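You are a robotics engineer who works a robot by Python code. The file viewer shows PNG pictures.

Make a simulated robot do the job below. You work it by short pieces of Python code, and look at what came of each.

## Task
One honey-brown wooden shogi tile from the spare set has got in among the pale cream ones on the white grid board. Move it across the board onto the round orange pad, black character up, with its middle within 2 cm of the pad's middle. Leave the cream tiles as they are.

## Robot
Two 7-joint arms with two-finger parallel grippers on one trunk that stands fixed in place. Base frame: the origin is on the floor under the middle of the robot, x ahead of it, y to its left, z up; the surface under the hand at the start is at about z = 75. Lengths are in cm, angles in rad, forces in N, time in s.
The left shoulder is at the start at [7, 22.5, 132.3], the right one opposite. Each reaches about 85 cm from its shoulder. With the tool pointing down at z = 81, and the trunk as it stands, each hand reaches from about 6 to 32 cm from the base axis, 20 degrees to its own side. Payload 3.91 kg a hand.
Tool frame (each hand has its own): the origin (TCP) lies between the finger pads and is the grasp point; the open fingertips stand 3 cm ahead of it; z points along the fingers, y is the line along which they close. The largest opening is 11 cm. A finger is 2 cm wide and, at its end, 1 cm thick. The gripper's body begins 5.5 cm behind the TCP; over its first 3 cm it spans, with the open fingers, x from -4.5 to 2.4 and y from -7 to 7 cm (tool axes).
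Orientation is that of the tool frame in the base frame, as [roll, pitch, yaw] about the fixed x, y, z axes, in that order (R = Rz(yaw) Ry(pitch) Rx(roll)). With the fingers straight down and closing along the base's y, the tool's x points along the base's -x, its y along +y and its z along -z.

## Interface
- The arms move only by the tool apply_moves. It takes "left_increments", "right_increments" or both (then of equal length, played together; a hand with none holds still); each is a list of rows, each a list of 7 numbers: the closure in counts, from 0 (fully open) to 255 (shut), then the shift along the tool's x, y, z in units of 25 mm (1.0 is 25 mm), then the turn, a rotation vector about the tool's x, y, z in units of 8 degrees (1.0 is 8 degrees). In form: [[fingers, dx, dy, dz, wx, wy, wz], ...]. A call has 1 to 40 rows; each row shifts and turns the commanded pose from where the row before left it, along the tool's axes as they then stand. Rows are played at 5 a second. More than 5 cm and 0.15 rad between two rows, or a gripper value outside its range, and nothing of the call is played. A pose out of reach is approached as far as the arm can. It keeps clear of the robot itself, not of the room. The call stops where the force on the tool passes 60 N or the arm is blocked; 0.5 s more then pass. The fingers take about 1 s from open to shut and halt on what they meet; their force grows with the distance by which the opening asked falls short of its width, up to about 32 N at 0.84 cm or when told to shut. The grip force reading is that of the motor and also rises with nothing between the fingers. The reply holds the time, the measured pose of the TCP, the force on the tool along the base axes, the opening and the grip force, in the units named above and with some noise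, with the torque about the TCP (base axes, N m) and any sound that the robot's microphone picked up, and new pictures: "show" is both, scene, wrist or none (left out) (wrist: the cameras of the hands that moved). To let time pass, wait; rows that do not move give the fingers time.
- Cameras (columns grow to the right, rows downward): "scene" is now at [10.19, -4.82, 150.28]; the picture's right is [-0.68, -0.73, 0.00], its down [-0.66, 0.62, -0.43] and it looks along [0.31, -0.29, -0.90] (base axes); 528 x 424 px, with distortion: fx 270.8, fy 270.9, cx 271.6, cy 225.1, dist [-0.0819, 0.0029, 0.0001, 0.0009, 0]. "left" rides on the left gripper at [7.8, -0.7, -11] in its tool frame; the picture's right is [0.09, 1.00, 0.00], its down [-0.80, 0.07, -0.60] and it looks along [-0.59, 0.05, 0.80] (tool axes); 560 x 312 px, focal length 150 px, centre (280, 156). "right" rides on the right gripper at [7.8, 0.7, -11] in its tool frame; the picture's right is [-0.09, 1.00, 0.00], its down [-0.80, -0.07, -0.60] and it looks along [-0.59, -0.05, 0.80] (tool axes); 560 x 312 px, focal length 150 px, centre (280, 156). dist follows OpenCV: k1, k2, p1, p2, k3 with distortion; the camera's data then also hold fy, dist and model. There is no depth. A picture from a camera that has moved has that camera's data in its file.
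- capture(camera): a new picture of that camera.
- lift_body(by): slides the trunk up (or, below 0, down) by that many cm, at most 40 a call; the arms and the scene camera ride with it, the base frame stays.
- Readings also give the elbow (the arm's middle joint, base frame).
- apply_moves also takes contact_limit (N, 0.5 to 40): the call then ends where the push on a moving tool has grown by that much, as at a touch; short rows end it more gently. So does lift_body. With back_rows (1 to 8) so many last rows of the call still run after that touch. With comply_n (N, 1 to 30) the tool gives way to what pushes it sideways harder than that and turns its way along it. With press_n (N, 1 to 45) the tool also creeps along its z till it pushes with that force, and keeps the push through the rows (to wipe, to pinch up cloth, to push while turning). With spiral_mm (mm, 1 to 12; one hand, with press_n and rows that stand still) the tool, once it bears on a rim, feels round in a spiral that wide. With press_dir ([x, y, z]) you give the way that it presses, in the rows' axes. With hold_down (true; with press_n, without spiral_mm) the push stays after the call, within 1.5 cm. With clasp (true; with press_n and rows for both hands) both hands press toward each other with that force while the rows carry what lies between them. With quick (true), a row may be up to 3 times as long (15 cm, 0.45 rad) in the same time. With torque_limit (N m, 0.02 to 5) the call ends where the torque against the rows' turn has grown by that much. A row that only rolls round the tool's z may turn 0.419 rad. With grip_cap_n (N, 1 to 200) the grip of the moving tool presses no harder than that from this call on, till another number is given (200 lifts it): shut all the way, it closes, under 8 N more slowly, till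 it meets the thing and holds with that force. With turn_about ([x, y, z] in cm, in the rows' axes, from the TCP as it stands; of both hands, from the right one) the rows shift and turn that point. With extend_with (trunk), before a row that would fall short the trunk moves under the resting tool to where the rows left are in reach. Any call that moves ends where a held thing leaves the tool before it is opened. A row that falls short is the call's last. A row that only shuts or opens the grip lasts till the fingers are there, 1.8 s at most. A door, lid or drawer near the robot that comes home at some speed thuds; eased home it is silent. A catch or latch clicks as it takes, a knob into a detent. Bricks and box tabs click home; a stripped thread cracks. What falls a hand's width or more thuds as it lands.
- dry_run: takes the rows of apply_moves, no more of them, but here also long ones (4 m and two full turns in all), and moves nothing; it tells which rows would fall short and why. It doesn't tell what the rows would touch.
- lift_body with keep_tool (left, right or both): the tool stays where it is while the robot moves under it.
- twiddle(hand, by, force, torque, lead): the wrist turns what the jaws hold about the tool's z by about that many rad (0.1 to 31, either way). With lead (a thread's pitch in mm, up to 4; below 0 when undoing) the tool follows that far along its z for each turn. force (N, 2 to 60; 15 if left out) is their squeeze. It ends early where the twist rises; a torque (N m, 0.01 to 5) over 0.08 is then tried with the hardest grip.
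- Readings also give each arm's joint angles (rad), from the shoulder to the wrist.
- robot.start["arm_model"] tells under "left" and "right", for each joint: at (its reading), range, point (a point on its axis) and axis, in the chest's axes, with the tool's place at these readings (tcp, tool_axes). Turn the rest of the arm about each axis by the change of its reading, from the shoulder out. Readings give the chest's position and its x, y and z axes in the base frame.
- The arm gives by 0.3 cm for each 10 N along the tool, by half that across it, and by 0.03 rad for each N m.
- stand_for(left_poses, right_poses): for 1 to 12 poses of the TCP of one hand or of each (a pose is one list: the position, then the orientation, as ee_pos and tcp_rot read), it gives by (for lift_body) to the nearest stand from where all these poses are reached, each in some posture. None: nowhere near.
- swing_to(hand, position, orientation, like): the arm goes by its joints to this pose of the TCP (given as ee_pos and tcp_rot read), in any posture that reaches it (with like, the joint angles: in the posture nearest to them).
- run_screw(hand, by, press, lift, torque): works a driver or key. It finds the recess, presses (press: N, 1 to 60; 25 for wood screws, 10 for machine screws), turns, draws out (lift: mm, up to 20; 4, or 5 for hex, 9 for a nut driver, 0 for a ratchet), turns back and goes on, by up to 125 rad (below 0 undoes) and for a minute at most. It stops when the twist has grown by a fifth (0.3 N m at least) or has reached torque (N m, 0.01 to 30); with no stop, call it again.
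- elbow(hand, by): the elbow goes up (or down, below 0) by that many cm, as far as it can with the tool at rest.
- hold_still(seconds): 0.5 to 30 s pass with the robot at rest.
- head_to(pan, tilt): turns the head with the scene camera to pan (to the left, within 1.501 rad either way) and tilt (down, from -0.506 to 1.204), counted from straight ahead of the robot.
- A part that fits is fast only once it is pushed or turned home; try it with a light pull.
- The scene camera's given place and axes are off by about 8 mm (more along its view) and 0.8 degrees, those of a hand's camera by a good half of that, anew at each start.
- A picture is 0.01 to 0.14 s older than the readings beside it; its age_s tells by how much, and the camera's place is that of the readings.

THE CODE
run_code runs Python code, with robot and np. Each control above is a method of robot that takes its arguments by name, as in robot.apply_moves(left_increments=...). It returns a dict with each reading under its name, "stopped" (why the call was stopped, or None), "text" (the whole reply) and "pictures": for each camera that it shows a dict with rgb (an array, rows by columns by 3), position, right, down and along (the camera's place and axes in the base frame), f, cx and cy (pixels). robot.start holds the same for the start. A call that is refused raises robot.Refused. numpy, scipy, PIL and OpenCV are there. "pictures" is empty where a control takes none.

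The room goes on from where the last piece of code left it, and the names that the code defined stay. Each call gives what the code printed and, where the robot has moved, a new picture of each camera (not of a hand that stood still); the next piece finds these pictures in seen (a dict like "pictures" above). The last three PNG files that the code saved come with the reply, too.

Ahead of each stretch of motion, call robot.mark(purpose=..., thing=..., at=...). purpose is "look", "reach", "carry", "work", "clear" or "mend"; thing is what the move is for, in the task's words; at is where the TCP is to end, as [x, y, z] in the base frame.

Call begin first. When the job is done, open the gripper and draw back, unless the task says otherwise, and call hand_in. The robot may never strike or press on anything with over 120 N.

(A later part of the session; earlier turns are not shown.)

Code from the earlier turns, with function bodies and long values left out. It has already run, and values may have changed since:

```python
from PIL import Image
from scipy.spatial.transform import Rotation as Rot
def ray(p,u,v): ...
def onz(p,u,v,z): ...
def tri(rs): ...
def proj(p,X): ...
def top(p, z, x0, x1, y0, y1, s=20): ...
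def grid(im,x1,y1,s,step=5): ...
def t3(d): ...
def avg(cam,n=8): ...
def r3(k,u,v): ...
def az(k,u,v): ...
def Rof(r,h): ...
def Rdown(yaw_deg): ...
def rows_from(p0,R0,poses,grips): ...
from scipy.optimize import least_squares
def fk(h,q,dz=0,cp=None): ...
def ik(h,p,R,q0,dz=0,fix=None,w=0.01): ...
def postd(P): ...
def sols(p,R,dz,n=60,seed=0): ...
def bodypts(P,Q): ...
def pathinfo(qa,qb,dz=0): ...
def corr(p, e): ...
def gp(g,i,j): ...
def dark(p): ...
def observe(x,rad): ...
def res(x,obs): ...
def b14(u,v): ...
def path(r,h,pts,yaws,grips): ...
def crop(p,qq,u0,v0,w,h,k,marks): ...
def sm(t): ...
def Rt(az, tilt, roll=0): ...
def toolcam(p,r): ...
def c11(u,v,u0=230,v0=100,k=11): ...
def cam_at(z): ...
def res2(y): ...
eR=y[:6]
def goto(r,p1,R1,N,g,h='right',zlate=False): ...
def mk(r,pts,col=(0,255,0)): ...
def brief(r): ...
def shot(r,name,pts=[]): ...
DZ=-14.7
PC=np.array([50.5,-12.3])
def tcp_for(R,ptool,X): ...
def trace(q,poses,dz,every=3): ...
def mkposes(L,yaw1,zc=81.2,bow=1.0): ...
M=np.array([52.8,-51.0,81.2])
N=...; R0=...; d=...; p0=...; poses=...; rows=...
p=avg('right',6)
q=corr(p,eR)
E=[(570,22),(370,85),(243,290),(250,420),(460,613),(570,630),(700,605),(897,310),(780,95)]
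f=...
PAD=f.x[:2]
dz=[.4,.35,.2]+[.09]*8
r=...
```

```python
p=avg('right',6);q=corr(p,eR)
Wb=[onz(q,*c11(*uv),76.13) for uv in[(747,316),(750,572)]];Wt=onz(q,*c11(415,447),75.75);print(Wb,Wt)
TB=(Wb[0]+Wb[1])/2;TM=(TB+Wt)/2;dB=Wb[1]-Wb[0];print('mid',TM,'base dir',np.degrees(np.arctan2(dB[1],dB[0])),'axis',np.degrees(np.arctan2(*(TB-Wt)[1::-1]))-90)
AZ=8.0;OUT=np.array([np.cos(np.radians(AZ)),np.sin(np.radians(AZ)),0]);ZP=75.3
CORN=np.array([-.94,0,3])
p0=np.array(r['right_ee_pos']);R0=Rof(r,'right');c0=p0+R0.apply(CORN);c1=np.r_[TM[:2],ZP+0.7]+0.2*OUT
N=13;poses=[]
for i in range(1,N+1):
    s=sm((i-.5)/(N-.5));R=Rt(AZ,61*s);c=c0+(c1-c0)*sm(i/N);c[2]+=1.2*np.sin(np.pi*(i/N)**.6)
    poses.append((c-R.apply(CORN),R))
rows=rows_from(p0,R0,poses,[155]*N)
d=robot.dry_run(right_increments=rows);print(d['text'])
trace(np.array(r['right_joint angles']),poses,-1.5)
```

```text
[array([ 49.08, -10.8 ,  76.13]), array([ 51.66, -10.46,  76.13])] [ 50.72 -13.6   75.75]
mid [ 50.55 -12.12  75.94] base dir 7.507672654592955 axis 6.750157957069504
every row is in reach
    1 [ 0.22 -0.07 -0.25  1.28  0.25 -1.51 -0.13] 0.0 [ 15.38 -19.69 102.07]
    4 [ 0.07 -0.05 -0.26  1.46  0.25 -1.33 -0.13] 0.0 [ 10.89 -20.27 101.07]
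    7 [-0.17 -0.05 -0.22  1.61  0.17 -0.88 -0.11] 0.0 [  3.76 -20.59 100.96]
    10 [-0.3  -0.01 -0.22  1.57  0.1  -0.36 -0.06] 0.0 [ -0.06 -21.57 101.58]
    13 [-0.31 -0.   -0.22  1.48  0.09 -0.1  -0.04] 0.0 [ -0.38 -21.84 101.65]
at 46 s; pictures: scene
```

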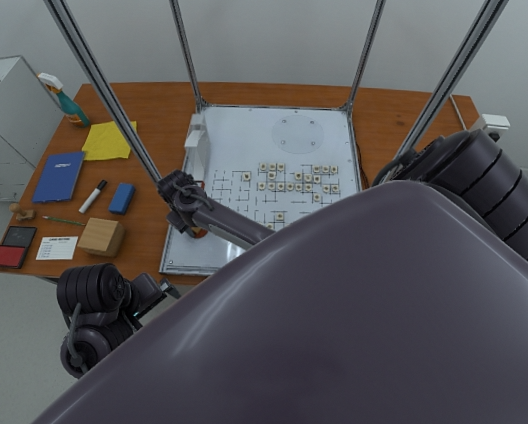

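```python
robot.mark(purpose='mend',thing='honey-brown shogi tile',at=[float(a) for a in poses[-1][0]])
r=robot.apply_moves(right_increments=rows,show='wrist');brief(r)
print('corner',np.array(r['right_ee_pos'])+Rof(r,'right').apply(CORN),'wanted',c1)
A5={k:avg(k,6) for k in['right','left']}
shot(r,'a.png',[[-.94,-2.25,3],[-.94,2.25,3],[.94,-2.25,3],[.94,2.25,3]])
Image.fromarray(A5['left']['rgb'][60:260,:300]).resize((1500,1000),Image.BICUBIC).save('b.png')
```

```text
{'t': 49.6, 'stopped': None, 'right_ee_pos': [47.9, -12.42, 77.48], 'right_tcp_rot': [3.132, 1.045, -3.011], 'right_finger_gap': 4.34, 'right_finger_force': 0.2, 'right_ft_force': [-0.2, -1.0, 22.4], 'right_mean force': None, 'right_joint angles': [-0.321, -0.016, -0.208, 1.52, 0.086, -0.159, -0.052], 'right_elbow': [-0.57, -21.4, 102.18]}
corner [ 50.94 -11.99  76.79] wanted [ 50.74 -12.09  76.  ]
at 50 s; pictures: scene, right, a.png, b.png
```

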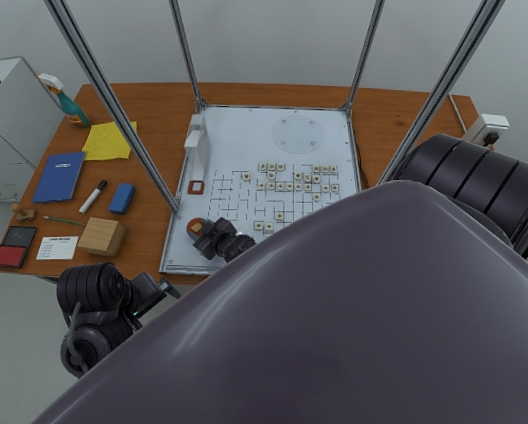

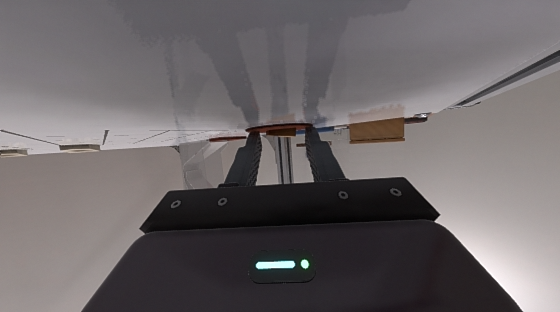

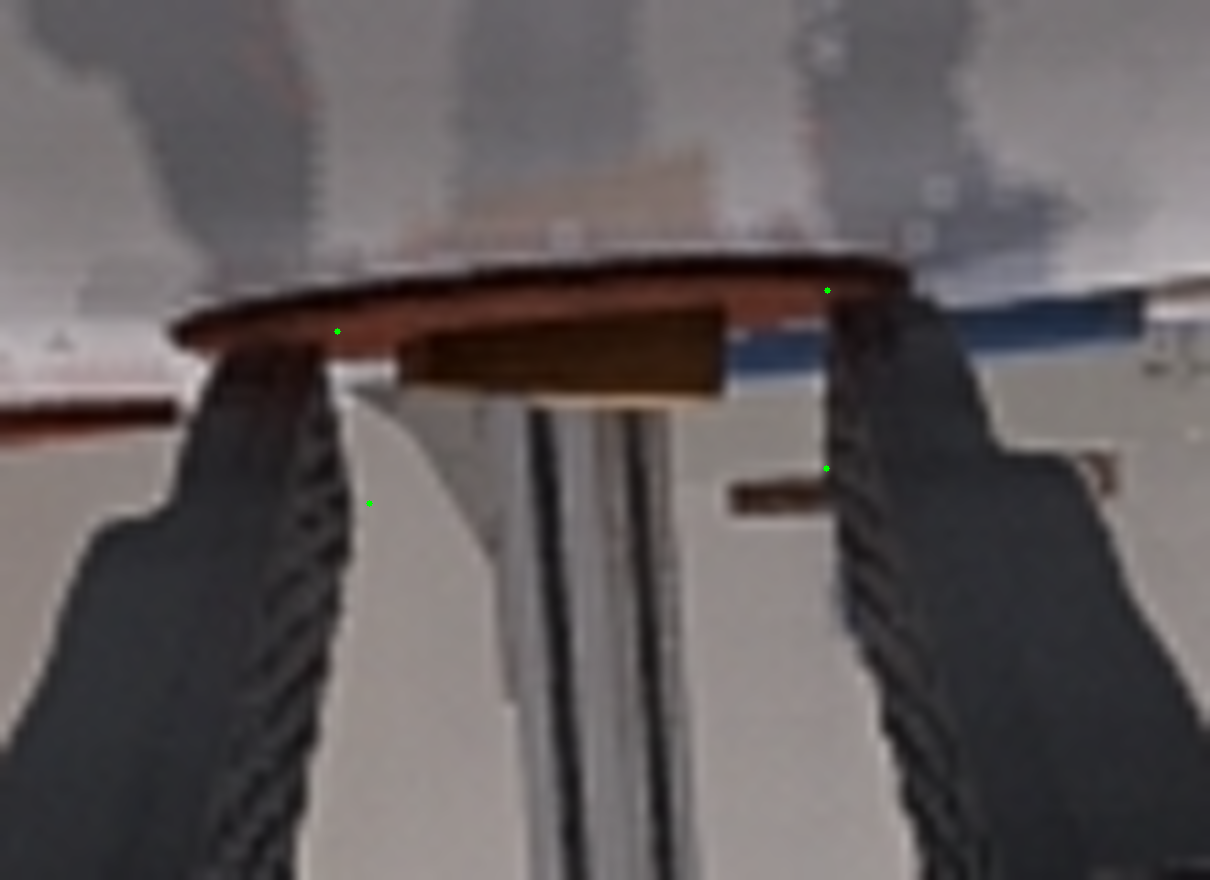

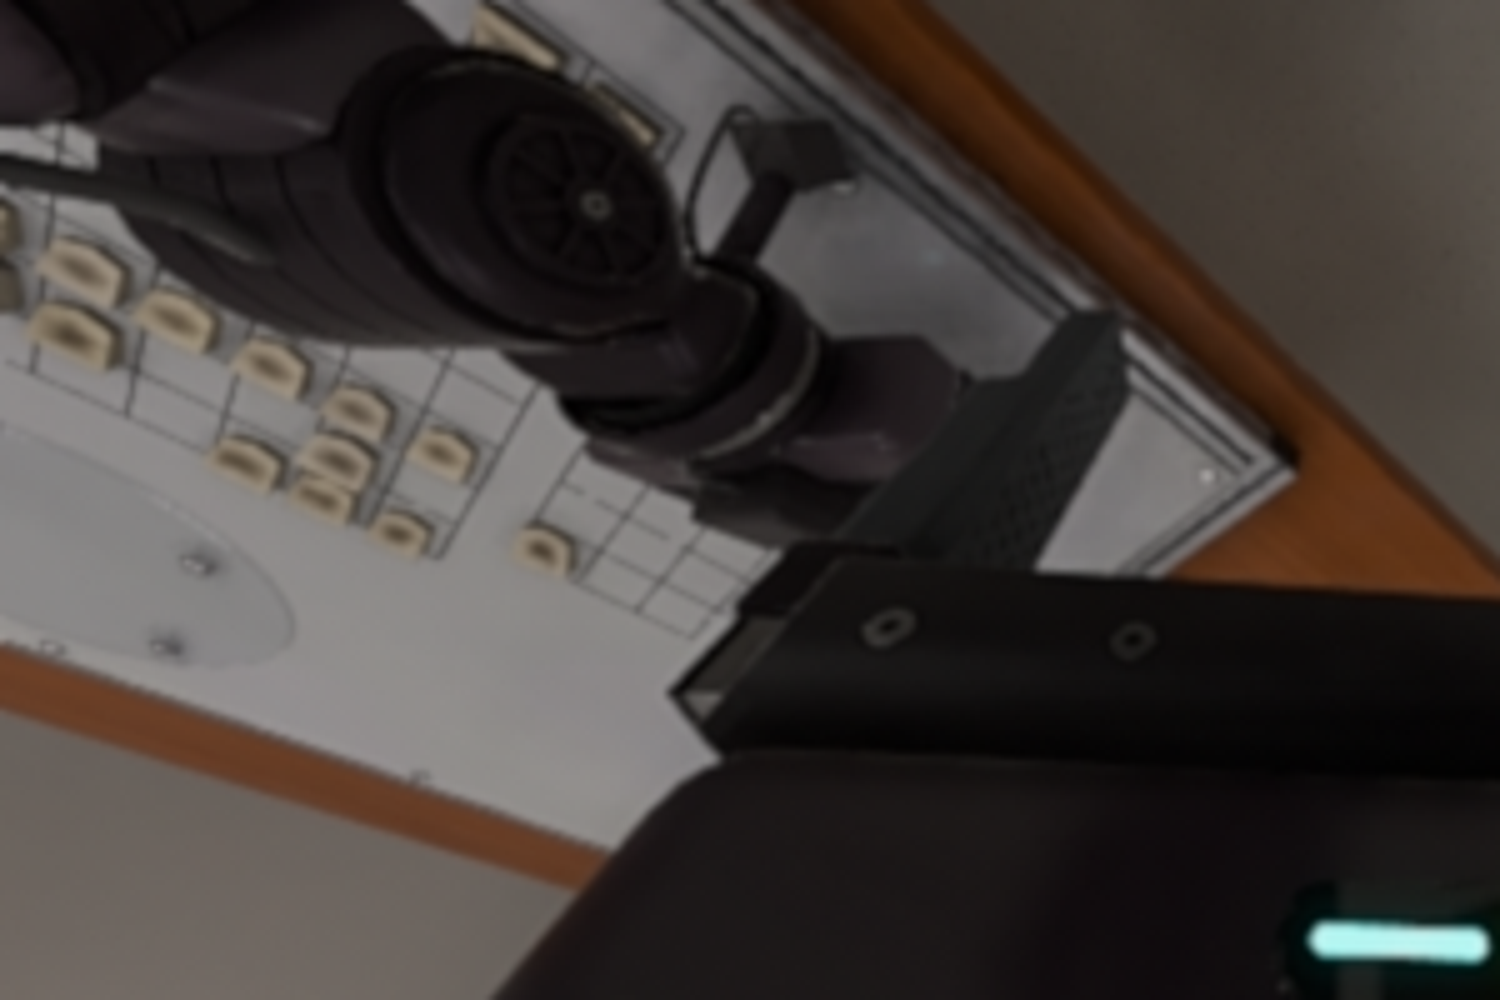

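```python
pc,Rc=poses[-1];CORN=np.array([.94,0,3]);TH1=56.0
cg=np.r_[TM[:2],0]+OUT*(48.33+0.08-TM@OUT);c1=cg+[0,0,ZP+0.8]
R1=Rt(AZ,TH1)
pa=c1-R1.apply(CORN)
ps2=[(pc+[0,0,.5],Rt(AZ,60)),(pc*.4+pa*.6+[0,0,.3],Rt(AZ,57.5)),(pa,R1)]
print(pc,[p for p,_ in ps2])
robot.mark(purpose='mend',thing='honey-brown shogi tile',at=[float(a) for a in pa])
r=robot.apply_moves(right_increments=rows_from(pc,Rc,ps2,[155]*3),show='both');brief(r)
print('corner',np.array(r['right_ee_pos'])+Rof(r,'right').apply(CORN),'wanted',c1, Rof(r,'right').as_matrix())
shot(r,'a.png',[[-.94,-2.25,3],[-.94,2.25,3],[.94,-2.25,3],[.94,2.25,3]])
ps=avg('scene',8);Image.fromarray(crop(ps,ps,175,205,60,50,20,mk(r,[[-.94,-2.25,3],[-.94,2.25,3]])+[(TM,(255,0,0))])).save('b.png')
```

```text
[ 47.69 -12.52  76.63] [array([ 47.69, -12.52,  77.13]), array([ 48.26, -12.44,  78.09]), array([ 48.65, -12.38,  78.56])]
{'t': 50.4, 'stopped': None, 'right_ee_pos': [48.61, -12.4, 78.62], 'right_tcp_rot': [3.138, 0.974, -3.006], 'right_finger_gap': 4.34, 'right_finger_force': 0.1, 'right_ft_force': [-0.3, -0.5, -0.9], 'right_mean force': None, 'right_joint angles': [-0.309, -0.021, -0.209, 1.58, 0.094, -0.3, -0.065], 'right_elbow': [-0.04, -21.36, 101.67]}
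corner [ 50.54 -12.13  76.16] wanted [ 50.59 -12.11  76.1 ] [[-0.56 -0.14  0.82]
 [-0.08  0.99  0.12]
 [-0.83  0.   -0.56]]
at 50 s; pictures: scene, right, a.png, b.png
```

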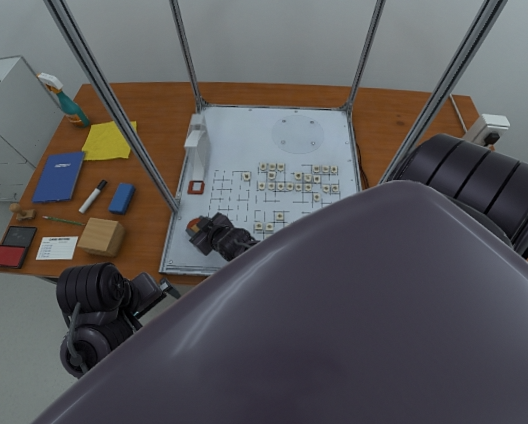

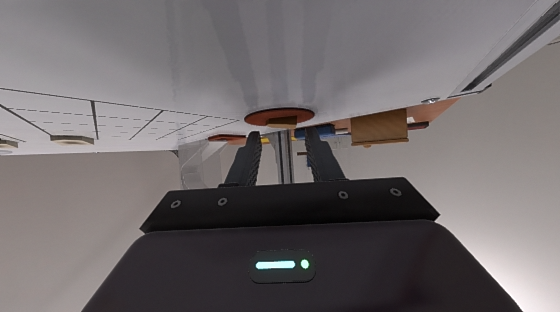

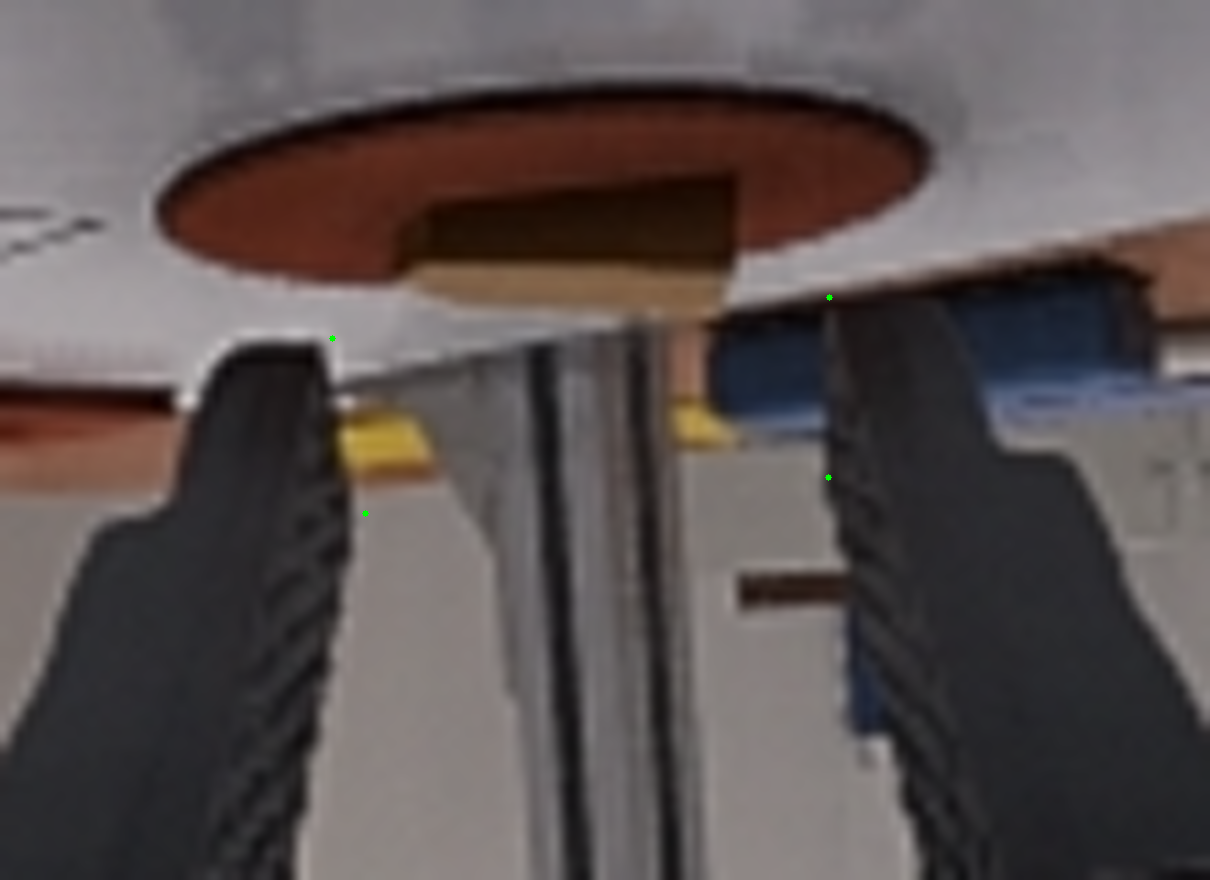

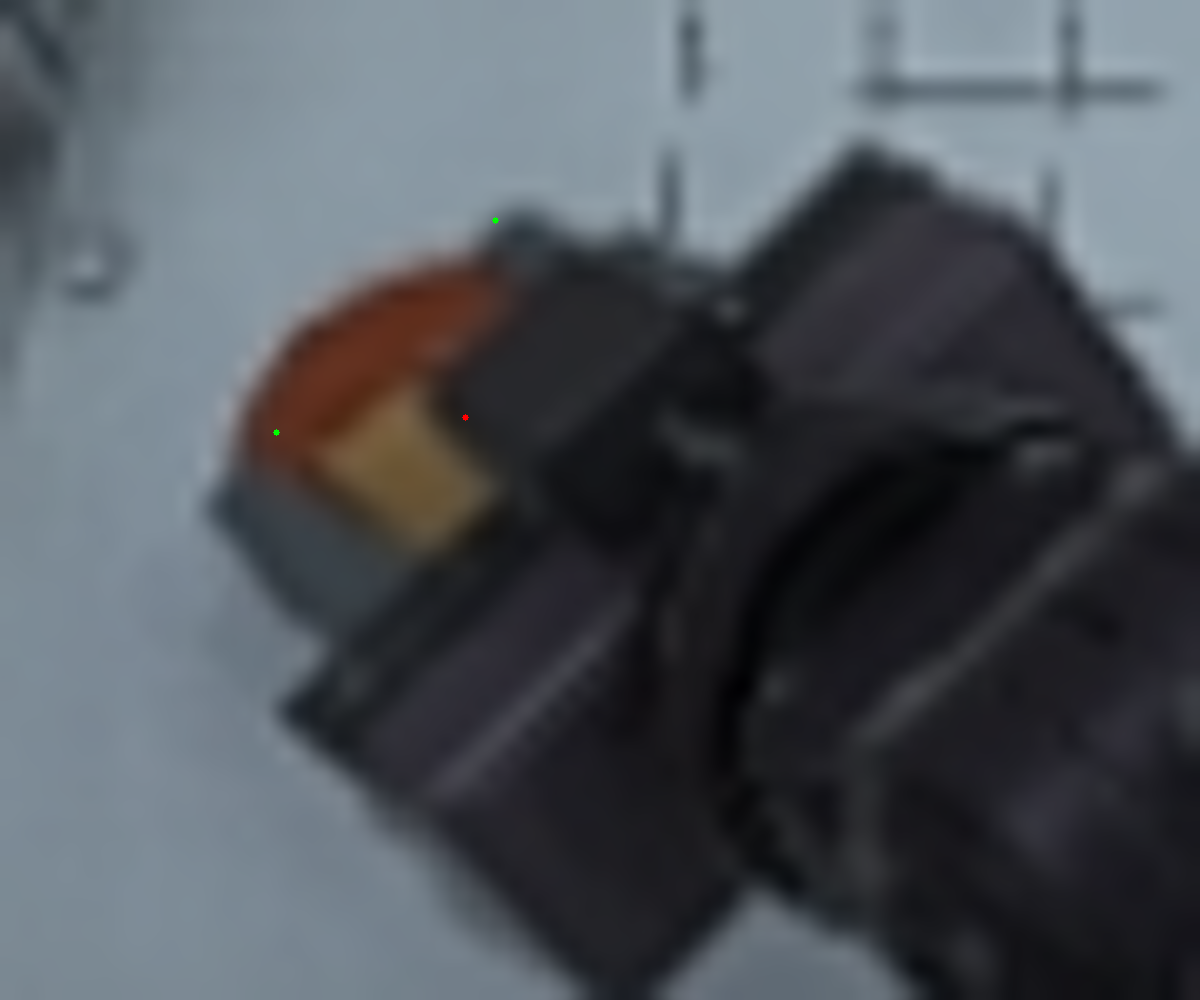

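```python
p=avg('right',8);q=corr(p,eR)
ring=[(np.r_[PAD+3.3*np.array([np.cos(a),np.sin(a)]),ZP],(0,255,255)) for a in np.linspace(0,2*np.pi,24,endpoint=False)]
LAT=np.array([-OUT[1],OUT[0],0])
def tile_pts(c,z0):
    out=[]
    for l,w,h in[(1.5,1.3,.85),(1.5,-1.3,.85),(-1.0,1.05,.52),(-1.0,-1.05,.52),(-1.5,0,.45)]:
        for hh in(0,h): out.append((np.r_[c[:2],z0+hh]+l*LAT+w*OUT,(0,255,0)))
    return out
Image.fromarray(crop(p,q,235,100,90,45,16,ring+tile_pts(TM,ZP))).save('a.png')
```

```text
at 50 s; pictures: a.png
```

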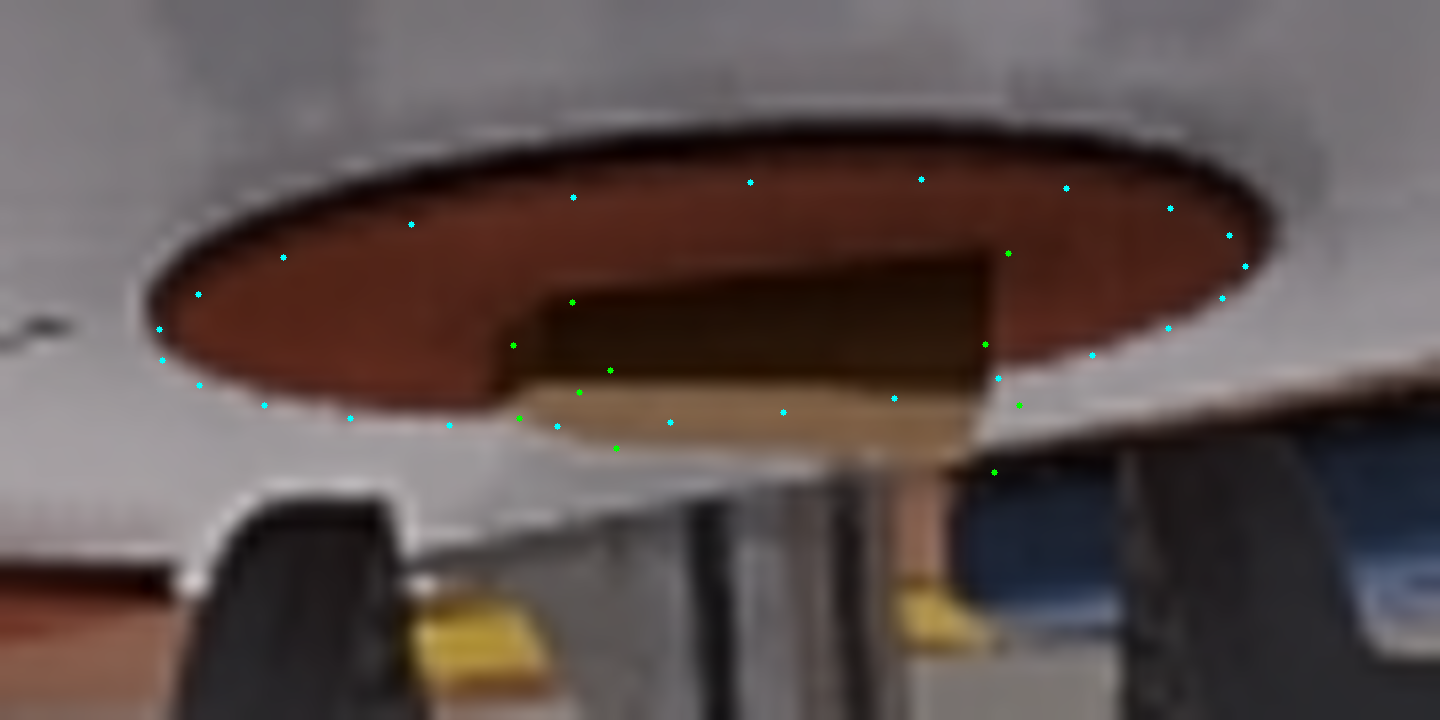

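```python
R0=Rof(r,'right');p0=np.array(r['right_ee_pos']);R1=Rot.from_rotvec(OUT*np.radians(1.2))*R0
dz=np.cumsum([.25,.2,.12]+[.06]*9);ps2=[]
for i,z in enumerate(dz):
    s=min(1,(i+1)/2);ps2.append((p0+[0,0,-z]-LAT*0.12*s+OUT*0.02*s,Rot.from_rotvec(OUT*np.radians(1.2*s))*R0))
robot.mark(purpose='mend',thing='honey-brown shogi tile',at=[float(a) for a in p0-[0,0,.86]])
r=robot.apply_moves(right_increments=rows_from(p0,R0,ps2,[155]*len(dz)),contact_limit=1.8,show='wrist');brief(r)
c=np.array(r['right_ee_pos'])+Rof(r,'right').apply(CORN);print('corner',c,c@OUT,r['right_wrist_torque'])
shot(r,'a.png')
if c[2]<75.42:
    r=robot.apply_moves(right_increments=[[190,0,0,0,0,0,0]],show='wrist');brief(r);shot(r,'b.png')
```

```text
{'t': 52.9, 'stopped': "stopped in row 10 (right hand): the force on the tool changed by as much as was asked; the commanded pose now lies on the row's line, as far along as the tool got", 'right_ee_pos': [48.76, -12.59, 77.63], 'right_tcp_rot': [3.11, 0.979, -3.031], 'right_finger_gap': 4.34, 'right_finger_force': 0.1, 'right_ft_force': [-0.4, 0.1, -1.2], 'right_mean force': None, 'right_joint angles': [-0.297, -0.021, -0.199, 1.545, 0.075, -0.274, -0.044], 'right_elbow': [-0.11, -21.61, 101.34]}
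corner [ 50.7  -12.28  75.18] 48.49940055684702 [-0.02, 0.01, 0.0]
{'t': 54.9, 'stopped': None, 'right_ee_pos': [48.76, -12.64, 77.62], 'right_tcp_rot': [3.101, 0.978, -3.035], 'right_finger_gap': 2.96, 'right_finger_force': 6.7, 'right_ft_force': [0.4, 0.2, 0.9], 'right_mean force': [-0.05, 0.01, 0.69], 'right_joint angles': [-0.298, -0.019, -0.197, 1.545, 0.07, -0.271, -0.038], 'right_elbow': [-0.11, -21.61, 101.34]}
at 55 s; pictures: scene, right, a.png, b.png
```

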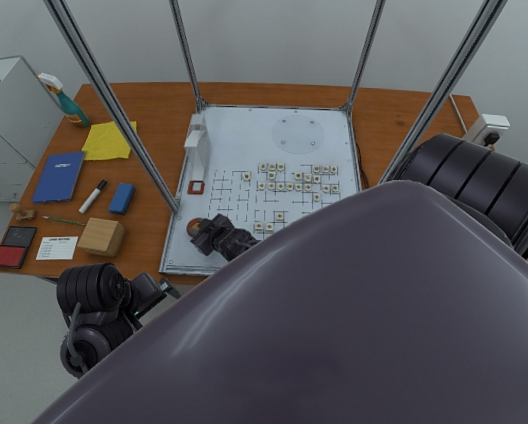

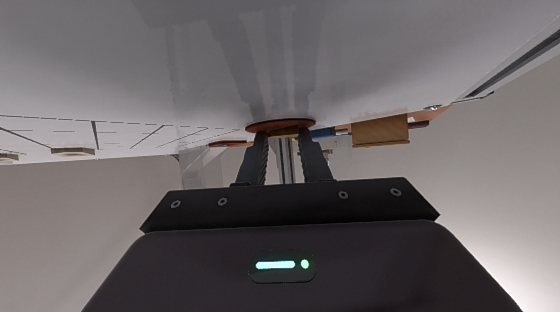

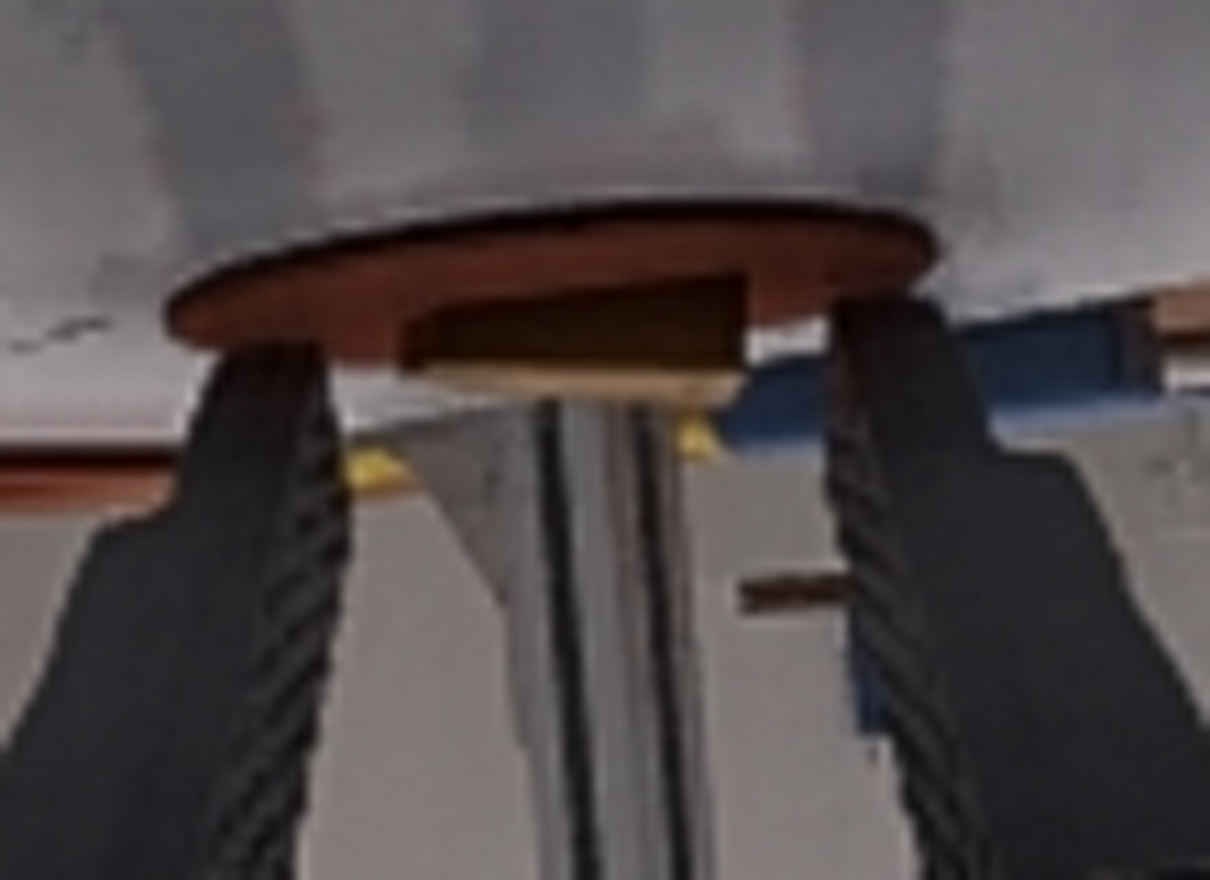

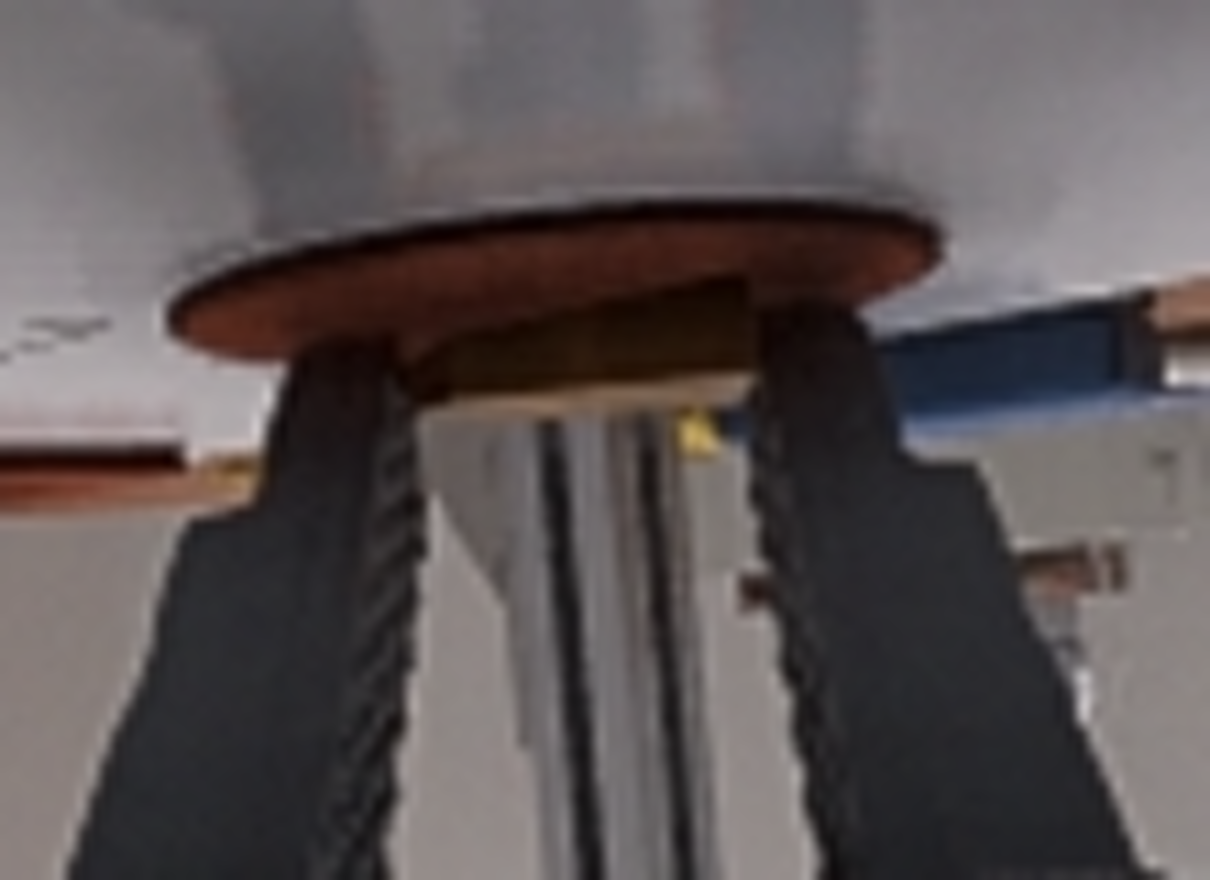

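```python
R0=Rof(r,'right');p0=np.array(r['right_ee_pos']);N=7
ps2=[(p0+[0,0,4.9*sm(i/N)],R0) for i in range(1,N+1)]
robot.mark(purpose='mend',thing='honey-brown shogi tile',at=[float(a) for a in ps2[-1][0]])
r=robot.apply_moves(right_increments=rows_from(p0,R0,ps2,[190]*N),show='wrist');brief(r);shot(r,'a.png')
DZ=r['chest position'][2]-132.4
R2=Rt(AZ,60,180);p2=np.r_[PAD,82.5]-1.7*OUT
qn=np.array(r['right_joint angles'])
qt,e=ik('right',p2,R2,np.r_[qn[:6],-2.9],DZ,(6,-2.88));print(qt,e,fk('right',qt,DZ)[0][3],pathinfo(qn,qt,DZ))
for s in np.linspace(0,1,9):
    P,Q=fk('right',qn+(qt-qn)*s,DZ);B=P[-1]+np.array([[x,y,z] for x in(-4.5,2.4) for y in(-7,7) for z in(-5.5,-8.5)]+[[9,0,-10.1],[10.5,0,-12.1]])@Q.T;print(P[-1],B[:,2].min().round(1))
print(R2.as_matrix())
```

```text
{'t': 56.8, 'stopped': None, 'right_ee_pos': [48.68, -12.63, 82.72], 'right_tcp_rot': [3.104, 0.976, -3.035], 'right_finger_gap': 2.96, 'right_finger_force': 6.7, 'right_ft_force': [0.1, 0.4, -0.6], 'right_mean force': None, 'right_joint angles': [-0.347, -0.012, -0.206, 1.726, 0.084, -0.403, -0.054], 'right_elbow': [-1.81, -21.82, 102.03]}
[-0.22  0.32 -0.54  1.68  0.33 -0.35 -2.88] 5.666448996062851e-06 [  2.3  -30.94 102.18] dev 0.9 post 26.8 handpost 35.6 minz 76.3 tilt 60
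[ 48.55 -12.56  82.65] 80.7
[ 48.81 -12.33  82.82] 81.3
[ 48.99 -12.16  82.93] 80.4
[ 49.11 -12.06  82.98] 79.7
[ 49.17 -12.02  82.98] 79.9
[ 49.17 -12.05  82.93] 78.8
[ 49.12 -12.17  82.83] 78.6
[ 49.03 -12.37  82.68] 79.5
[ 48.89 -12.67  82.5 ] 81.4
[[ 0.5   0.14  0.86]
 [ 0.07 -0.99  0.12]
 [ 0.87  0.   -0.5 ]]
at 57 s; pictures: scene, right, a.png
```

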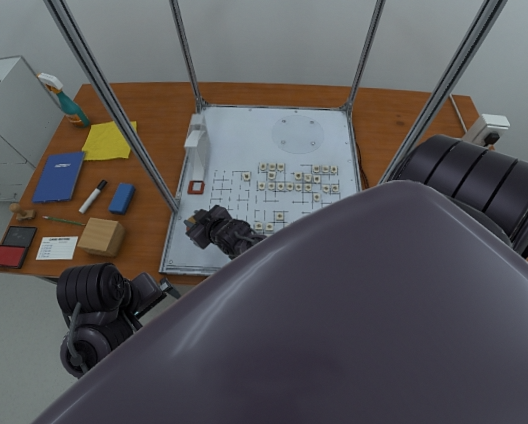

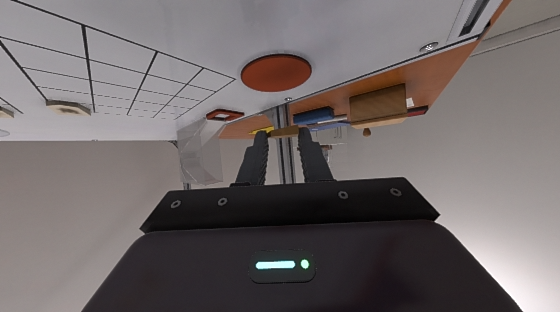

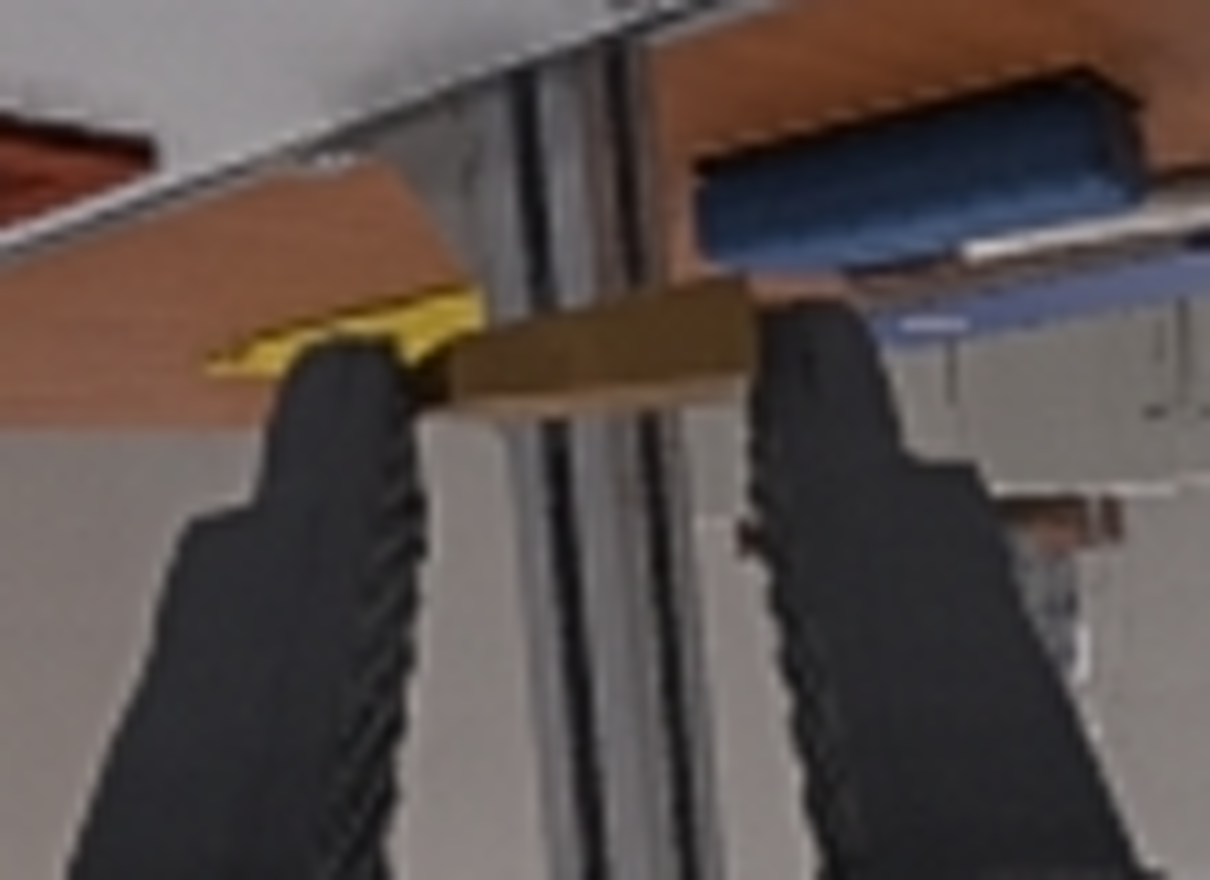

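```python
robot.mark(purpose='mend',thing='honey-brown shogi tile',at=[float(a) for a in p2])
r=robot.swing_to(hand='right',position=[float(a) for a in p2],orientation=[float(a) for a in R2.as_euler('xyz')],like=[float(a) for a in qt]);brief(r)
p=avg('right',6);q=corr(p,eR);Image.fromarray(crop(p,q,230,100,110,80,11,[])).save('a.png');print(Rof(r,'right').as_matrix())
```

```text
Traceback (most recent call last):
  File "code45", line 3, in <module>
    r=robot.swing_to(hand='right',position=[float(a) for a in p2],orientation=[float(a) for a in R2.as_euler('xyz')],like=[float(a) for a in qt]);brief(r)
Refused: it found no way there; nothing moved
at 57 s; pictures: scene
```

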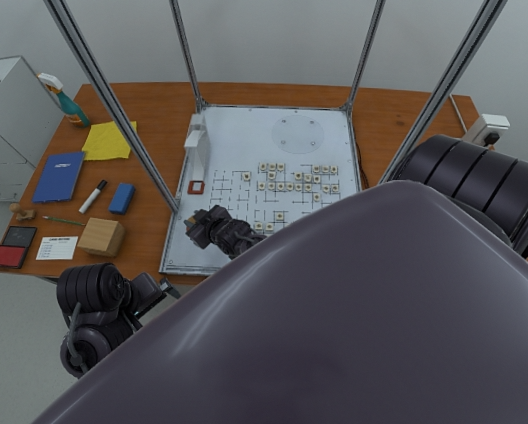

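```python
R0=Rof(r,'right');p0=np.array(r['right_ee_pos']);print(r['text'][-420:])
def rollposes(ang,N=22,az2=AZ,th2=60):
    out=[];E0=(Rt(AZ,56).inv()*R0).as_rotvec()
    for i in range(1,N+1):
        s=i/N;out.append((p0+(p2-p0)*s,Rt(AZ+(az2-AZ)*s,56+(th2-56)*s)*Rot.from_rotvec(E0*(1-s))*Rot.from_euler('z',ang*s,degrees=True)))
    return out
for ang in(180,-180,172,-168):
    ps2=rollposes(ang,24);print(ang,robot.dry_run(right_increments=rows_from(p0,R0,ps2,[190]*24))['text'])
```

```text
.02]
right_finger_gap: 2.96
right_finger_force: 6.7
right_joint angles: [-0.347, -0.012, -0.206, 1.726, 0.084, -0.403, -0.054]
right_elbow: [-1.81, -21.82, 102.03]
right joints allow a turn about the tool's z of: [0.349, -4.712]
trunk travel left (down, up): [-80.3, 13.7]
chest position: [0.25, -0.06, 130.72]
chest axes: [[1.0, 0.0, -0.0018], [0.0, 1.0, 0.0001], [0.0018, -0.0001, 1.0]]
head pan, tilt: [-0.752, 1.122]
180 every row is in reach
-180 every row is in reach
172 every row is in reach
-168 every row is in reach
at 57 s; pictures: scene
```

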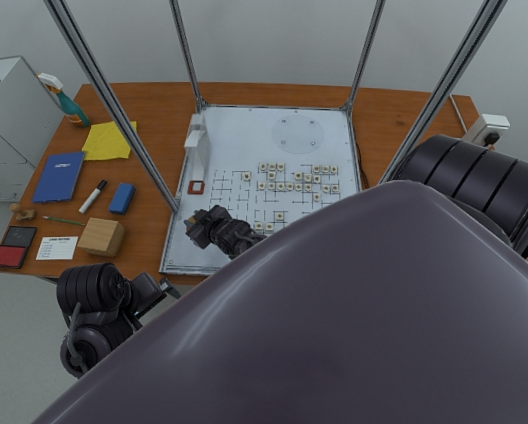

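```python
v=np.array([.25,.5,.75]+[1]*19+[.75,.5,.25]);ss=np.cumsum(v)/v.sum();E0=(Rt(AZ,56).inv()*R0).as_rotvec()
ps2=[(p0+(p2-p0)*s,Rt(AZ,56+4*s)*Rot.from_rotvec(E0*(1-s))*Rot.from_euler('z',-180*s,degrees=True)) for s in ss]
rows=rows_from(p0,R0,ps2,[190]*len(ss));print(np.linalg.norm(np.array(rows)[:,4:],axis=1).max()*8)
d=robot.dry_run(right_increments=rows+[[190,-1.7,0,1.0,0,0,0]]);print(d['text'])
if d['text'].strip()=='every row is in reach':
    robot.mark(purpose='mend',thing='honey-brown shogi tile',at=[float(a) for a in p2])
    r=robot.apply_moves(right_increments=rows);brief(r)
    p=avg('right',6);q=corr(p,eR);Image.fromarray(crop(p,q,230,100,110,80,11,[])).save('a.png');print(Rof(r,'right').as_matrix())
```

```text
8.233821023422717
every row is in reach
{'t': 63.0, 'stopped': None, 'right_ee_pos': [48.93, -12.54, 82.53], 'right_tcp_rot': [-3.136, -1.046, 0.131], 'right_finger_gap': 2.96, 'right_finger_force': 6.4, 'right_ft_force': [0.0, -0.4, -0.6], 'right_mean force': None, 'right_joint angles': [0.152, 0.642, -1.138, 1.656, 0.62, -0.511, -2.456], 'right_elbow': [11.62, -38.78, 105.94]}
[[ 0.5   0.14  0.86]
 [ 0.07 -0.99  0.12]
 [ 0.87 -0.   -0.5 ]]
at 63 s; pictures: scene, right, a.png
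```

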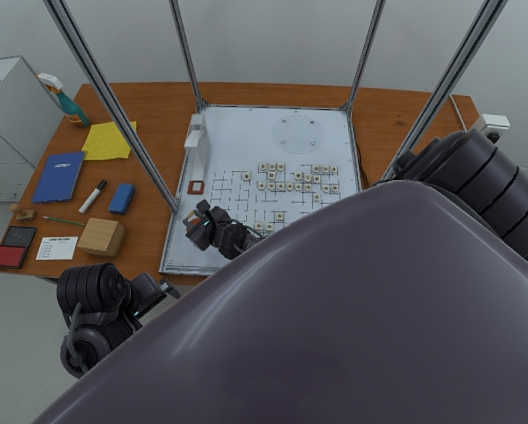

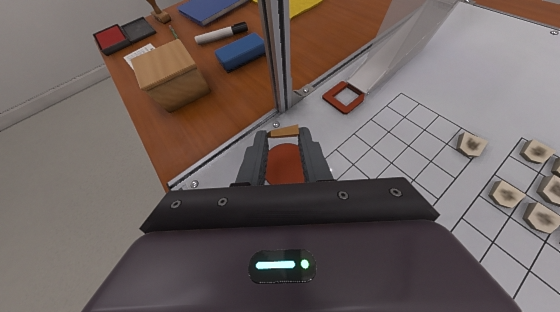

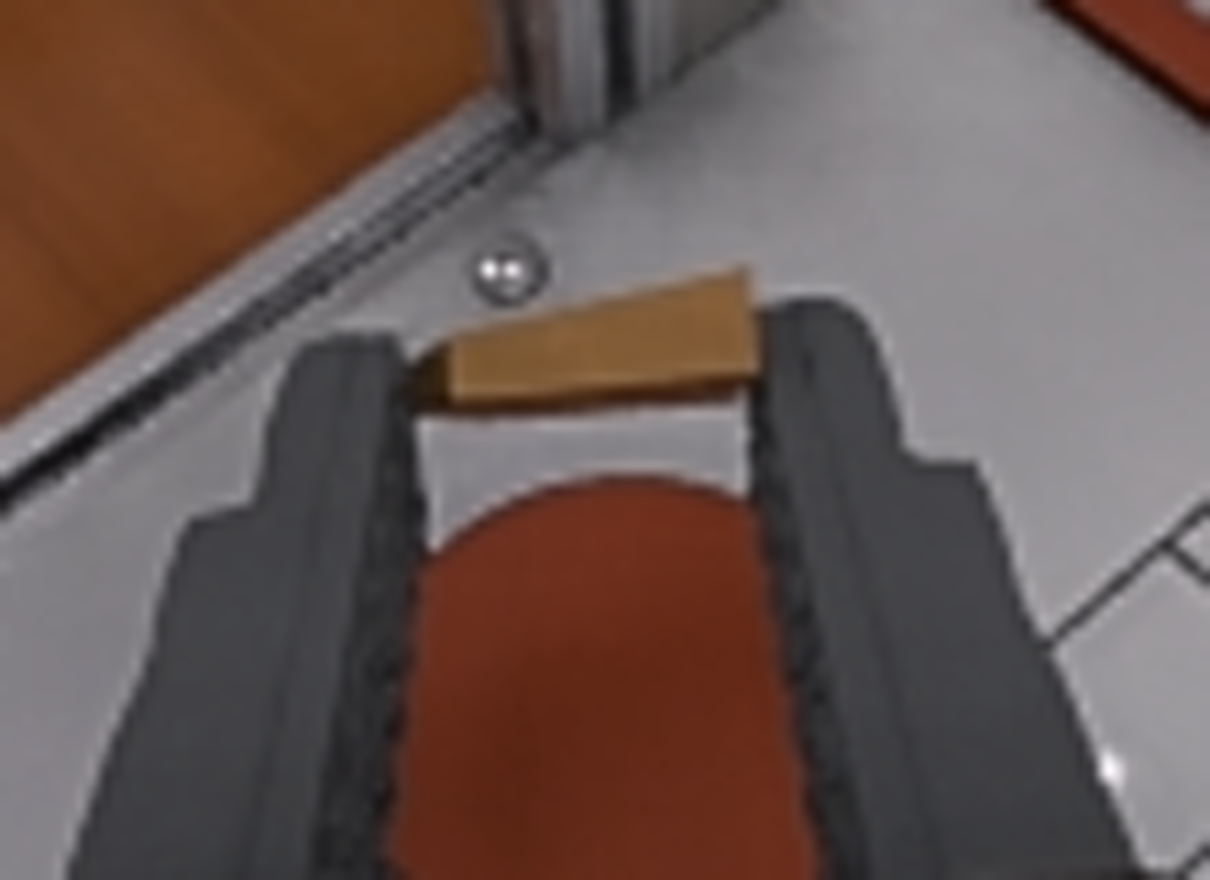

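```python
R0=Rof(r,'right');p0=np.array(r['right_ee_pos']);N=6;pe=np.r_[p2[:2],78.5]
robot.mark(purpose='carry',thing='honey-brown shogi tile',at=[float(p2[0]),float(p2[1]),77.5])
r=robot.apply_moves(right_increments=rows_from(p0,R0,[(p0+(pe-p0)*sm(i/N),R0) for i in range(1,N+1)],[190]*N));brief(r)
if r['stopped'] is None and abs(r['right_ft_force'][2])<2.5:
    R0=Rof(r,'right');p0=np.array(r['right_ee_pos']);dz=np.cumsum([.25,.2,.12]+[.07]*9)
    r=robot.apply_moves(right_increments=rows_from(p0,R0,[(p0-[0,0,z],R0) for z in dz],[190]*len(dz)),contact_limit=1.8,show='wrist');brief(r);print(r['right_wrist_torque']);shot(r,'a.png')
```

```text
{'t': 64.6, 'stopped': None, 'right_ee_pos': [48.97, -12.54, 78.54], 'right_tcp_rot': [-3.136, -1.046, 0.131], 'right_finger_gap': 2.96, 'right_finger_force': 6.7, 'right_ft_force': [0.8, 1.0, 0.2], 'right_mean force': None, 'right_joint angles': [0.154, 0.576, -1.155, 1.499, 0.618, -0.419, -2.416], 'right_elbow': [11.98, -37.38, 105.34]}
{'t': 67.1, 'stopped': "stopped in row 10 (right hand): the force on the tool changed by as much as was asked; the commanded pose now lies on the row's line, as far along as the tool got", 'right_ee_pos': [48.94, -12.52, 77.57], 'right_tcp_rot': [-3.138, -1.046, 0.131], 'right_finger_gap': 2.96, 'right_finger_force': 7.1, 'right_ft_force': [-0.8, 0.6, 0.0], 'right_mean force': None, 'right_joint angles': [0.155, 0.559, -1.161, 1.461, 0.62, -0.398, -2.409], 'right_elbow': [11.94, -36.88, 104.82]}
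[-0.01, 0.01, 0.01]
at 67 s; pictures: scene, right, a.png
```

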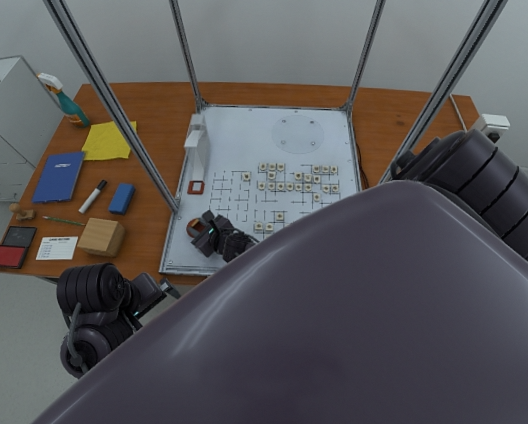

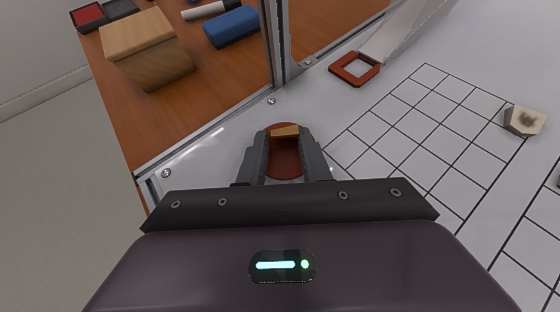

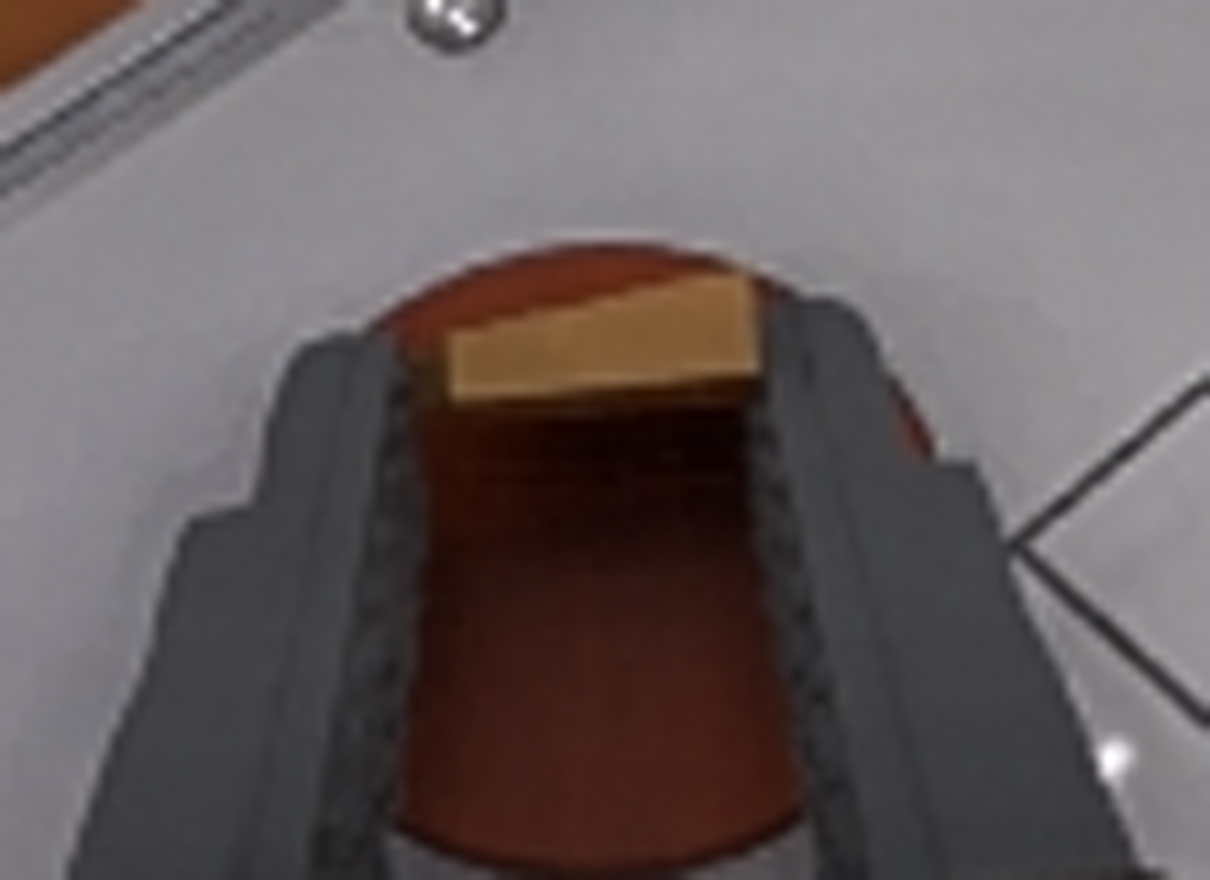

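```python
robot.mark(purpose='clear',thing='honey-brown shogi tile',at=[float(a) for a in r['right_ee_pos']])
r=robot.apply_moves(right_increments=[[130,0,0,0,0,0,0]],show='wrist');brief(r)
p=avg('right',6);q=corr(p,eR);Image.fromarray(crop(p,q,230,110,110,80,11,[])).save('a.png')
```

```text
{'t': 68.0, 'stopped': None, 'right_ee_pos': [48.93, -12.51, 77.62], 'right_tcp_rot': [-3.137, -1.045, 0.133], 'right_finger_gap': 5.34, 'right_finger_force': 0.1, 'right_ft_force': [0.3, -0.3, -0.8], 'right_mean force': [0.26, -0.03, 0.21], 'right_joint angles': [0.154, 0.562, -1.159, 1.464, 0.618, -0.398, -2.407], 'right_elbow': [11.74, -36.86, 104.87]}
at 68 s; pictures: scene, right, a.png
```

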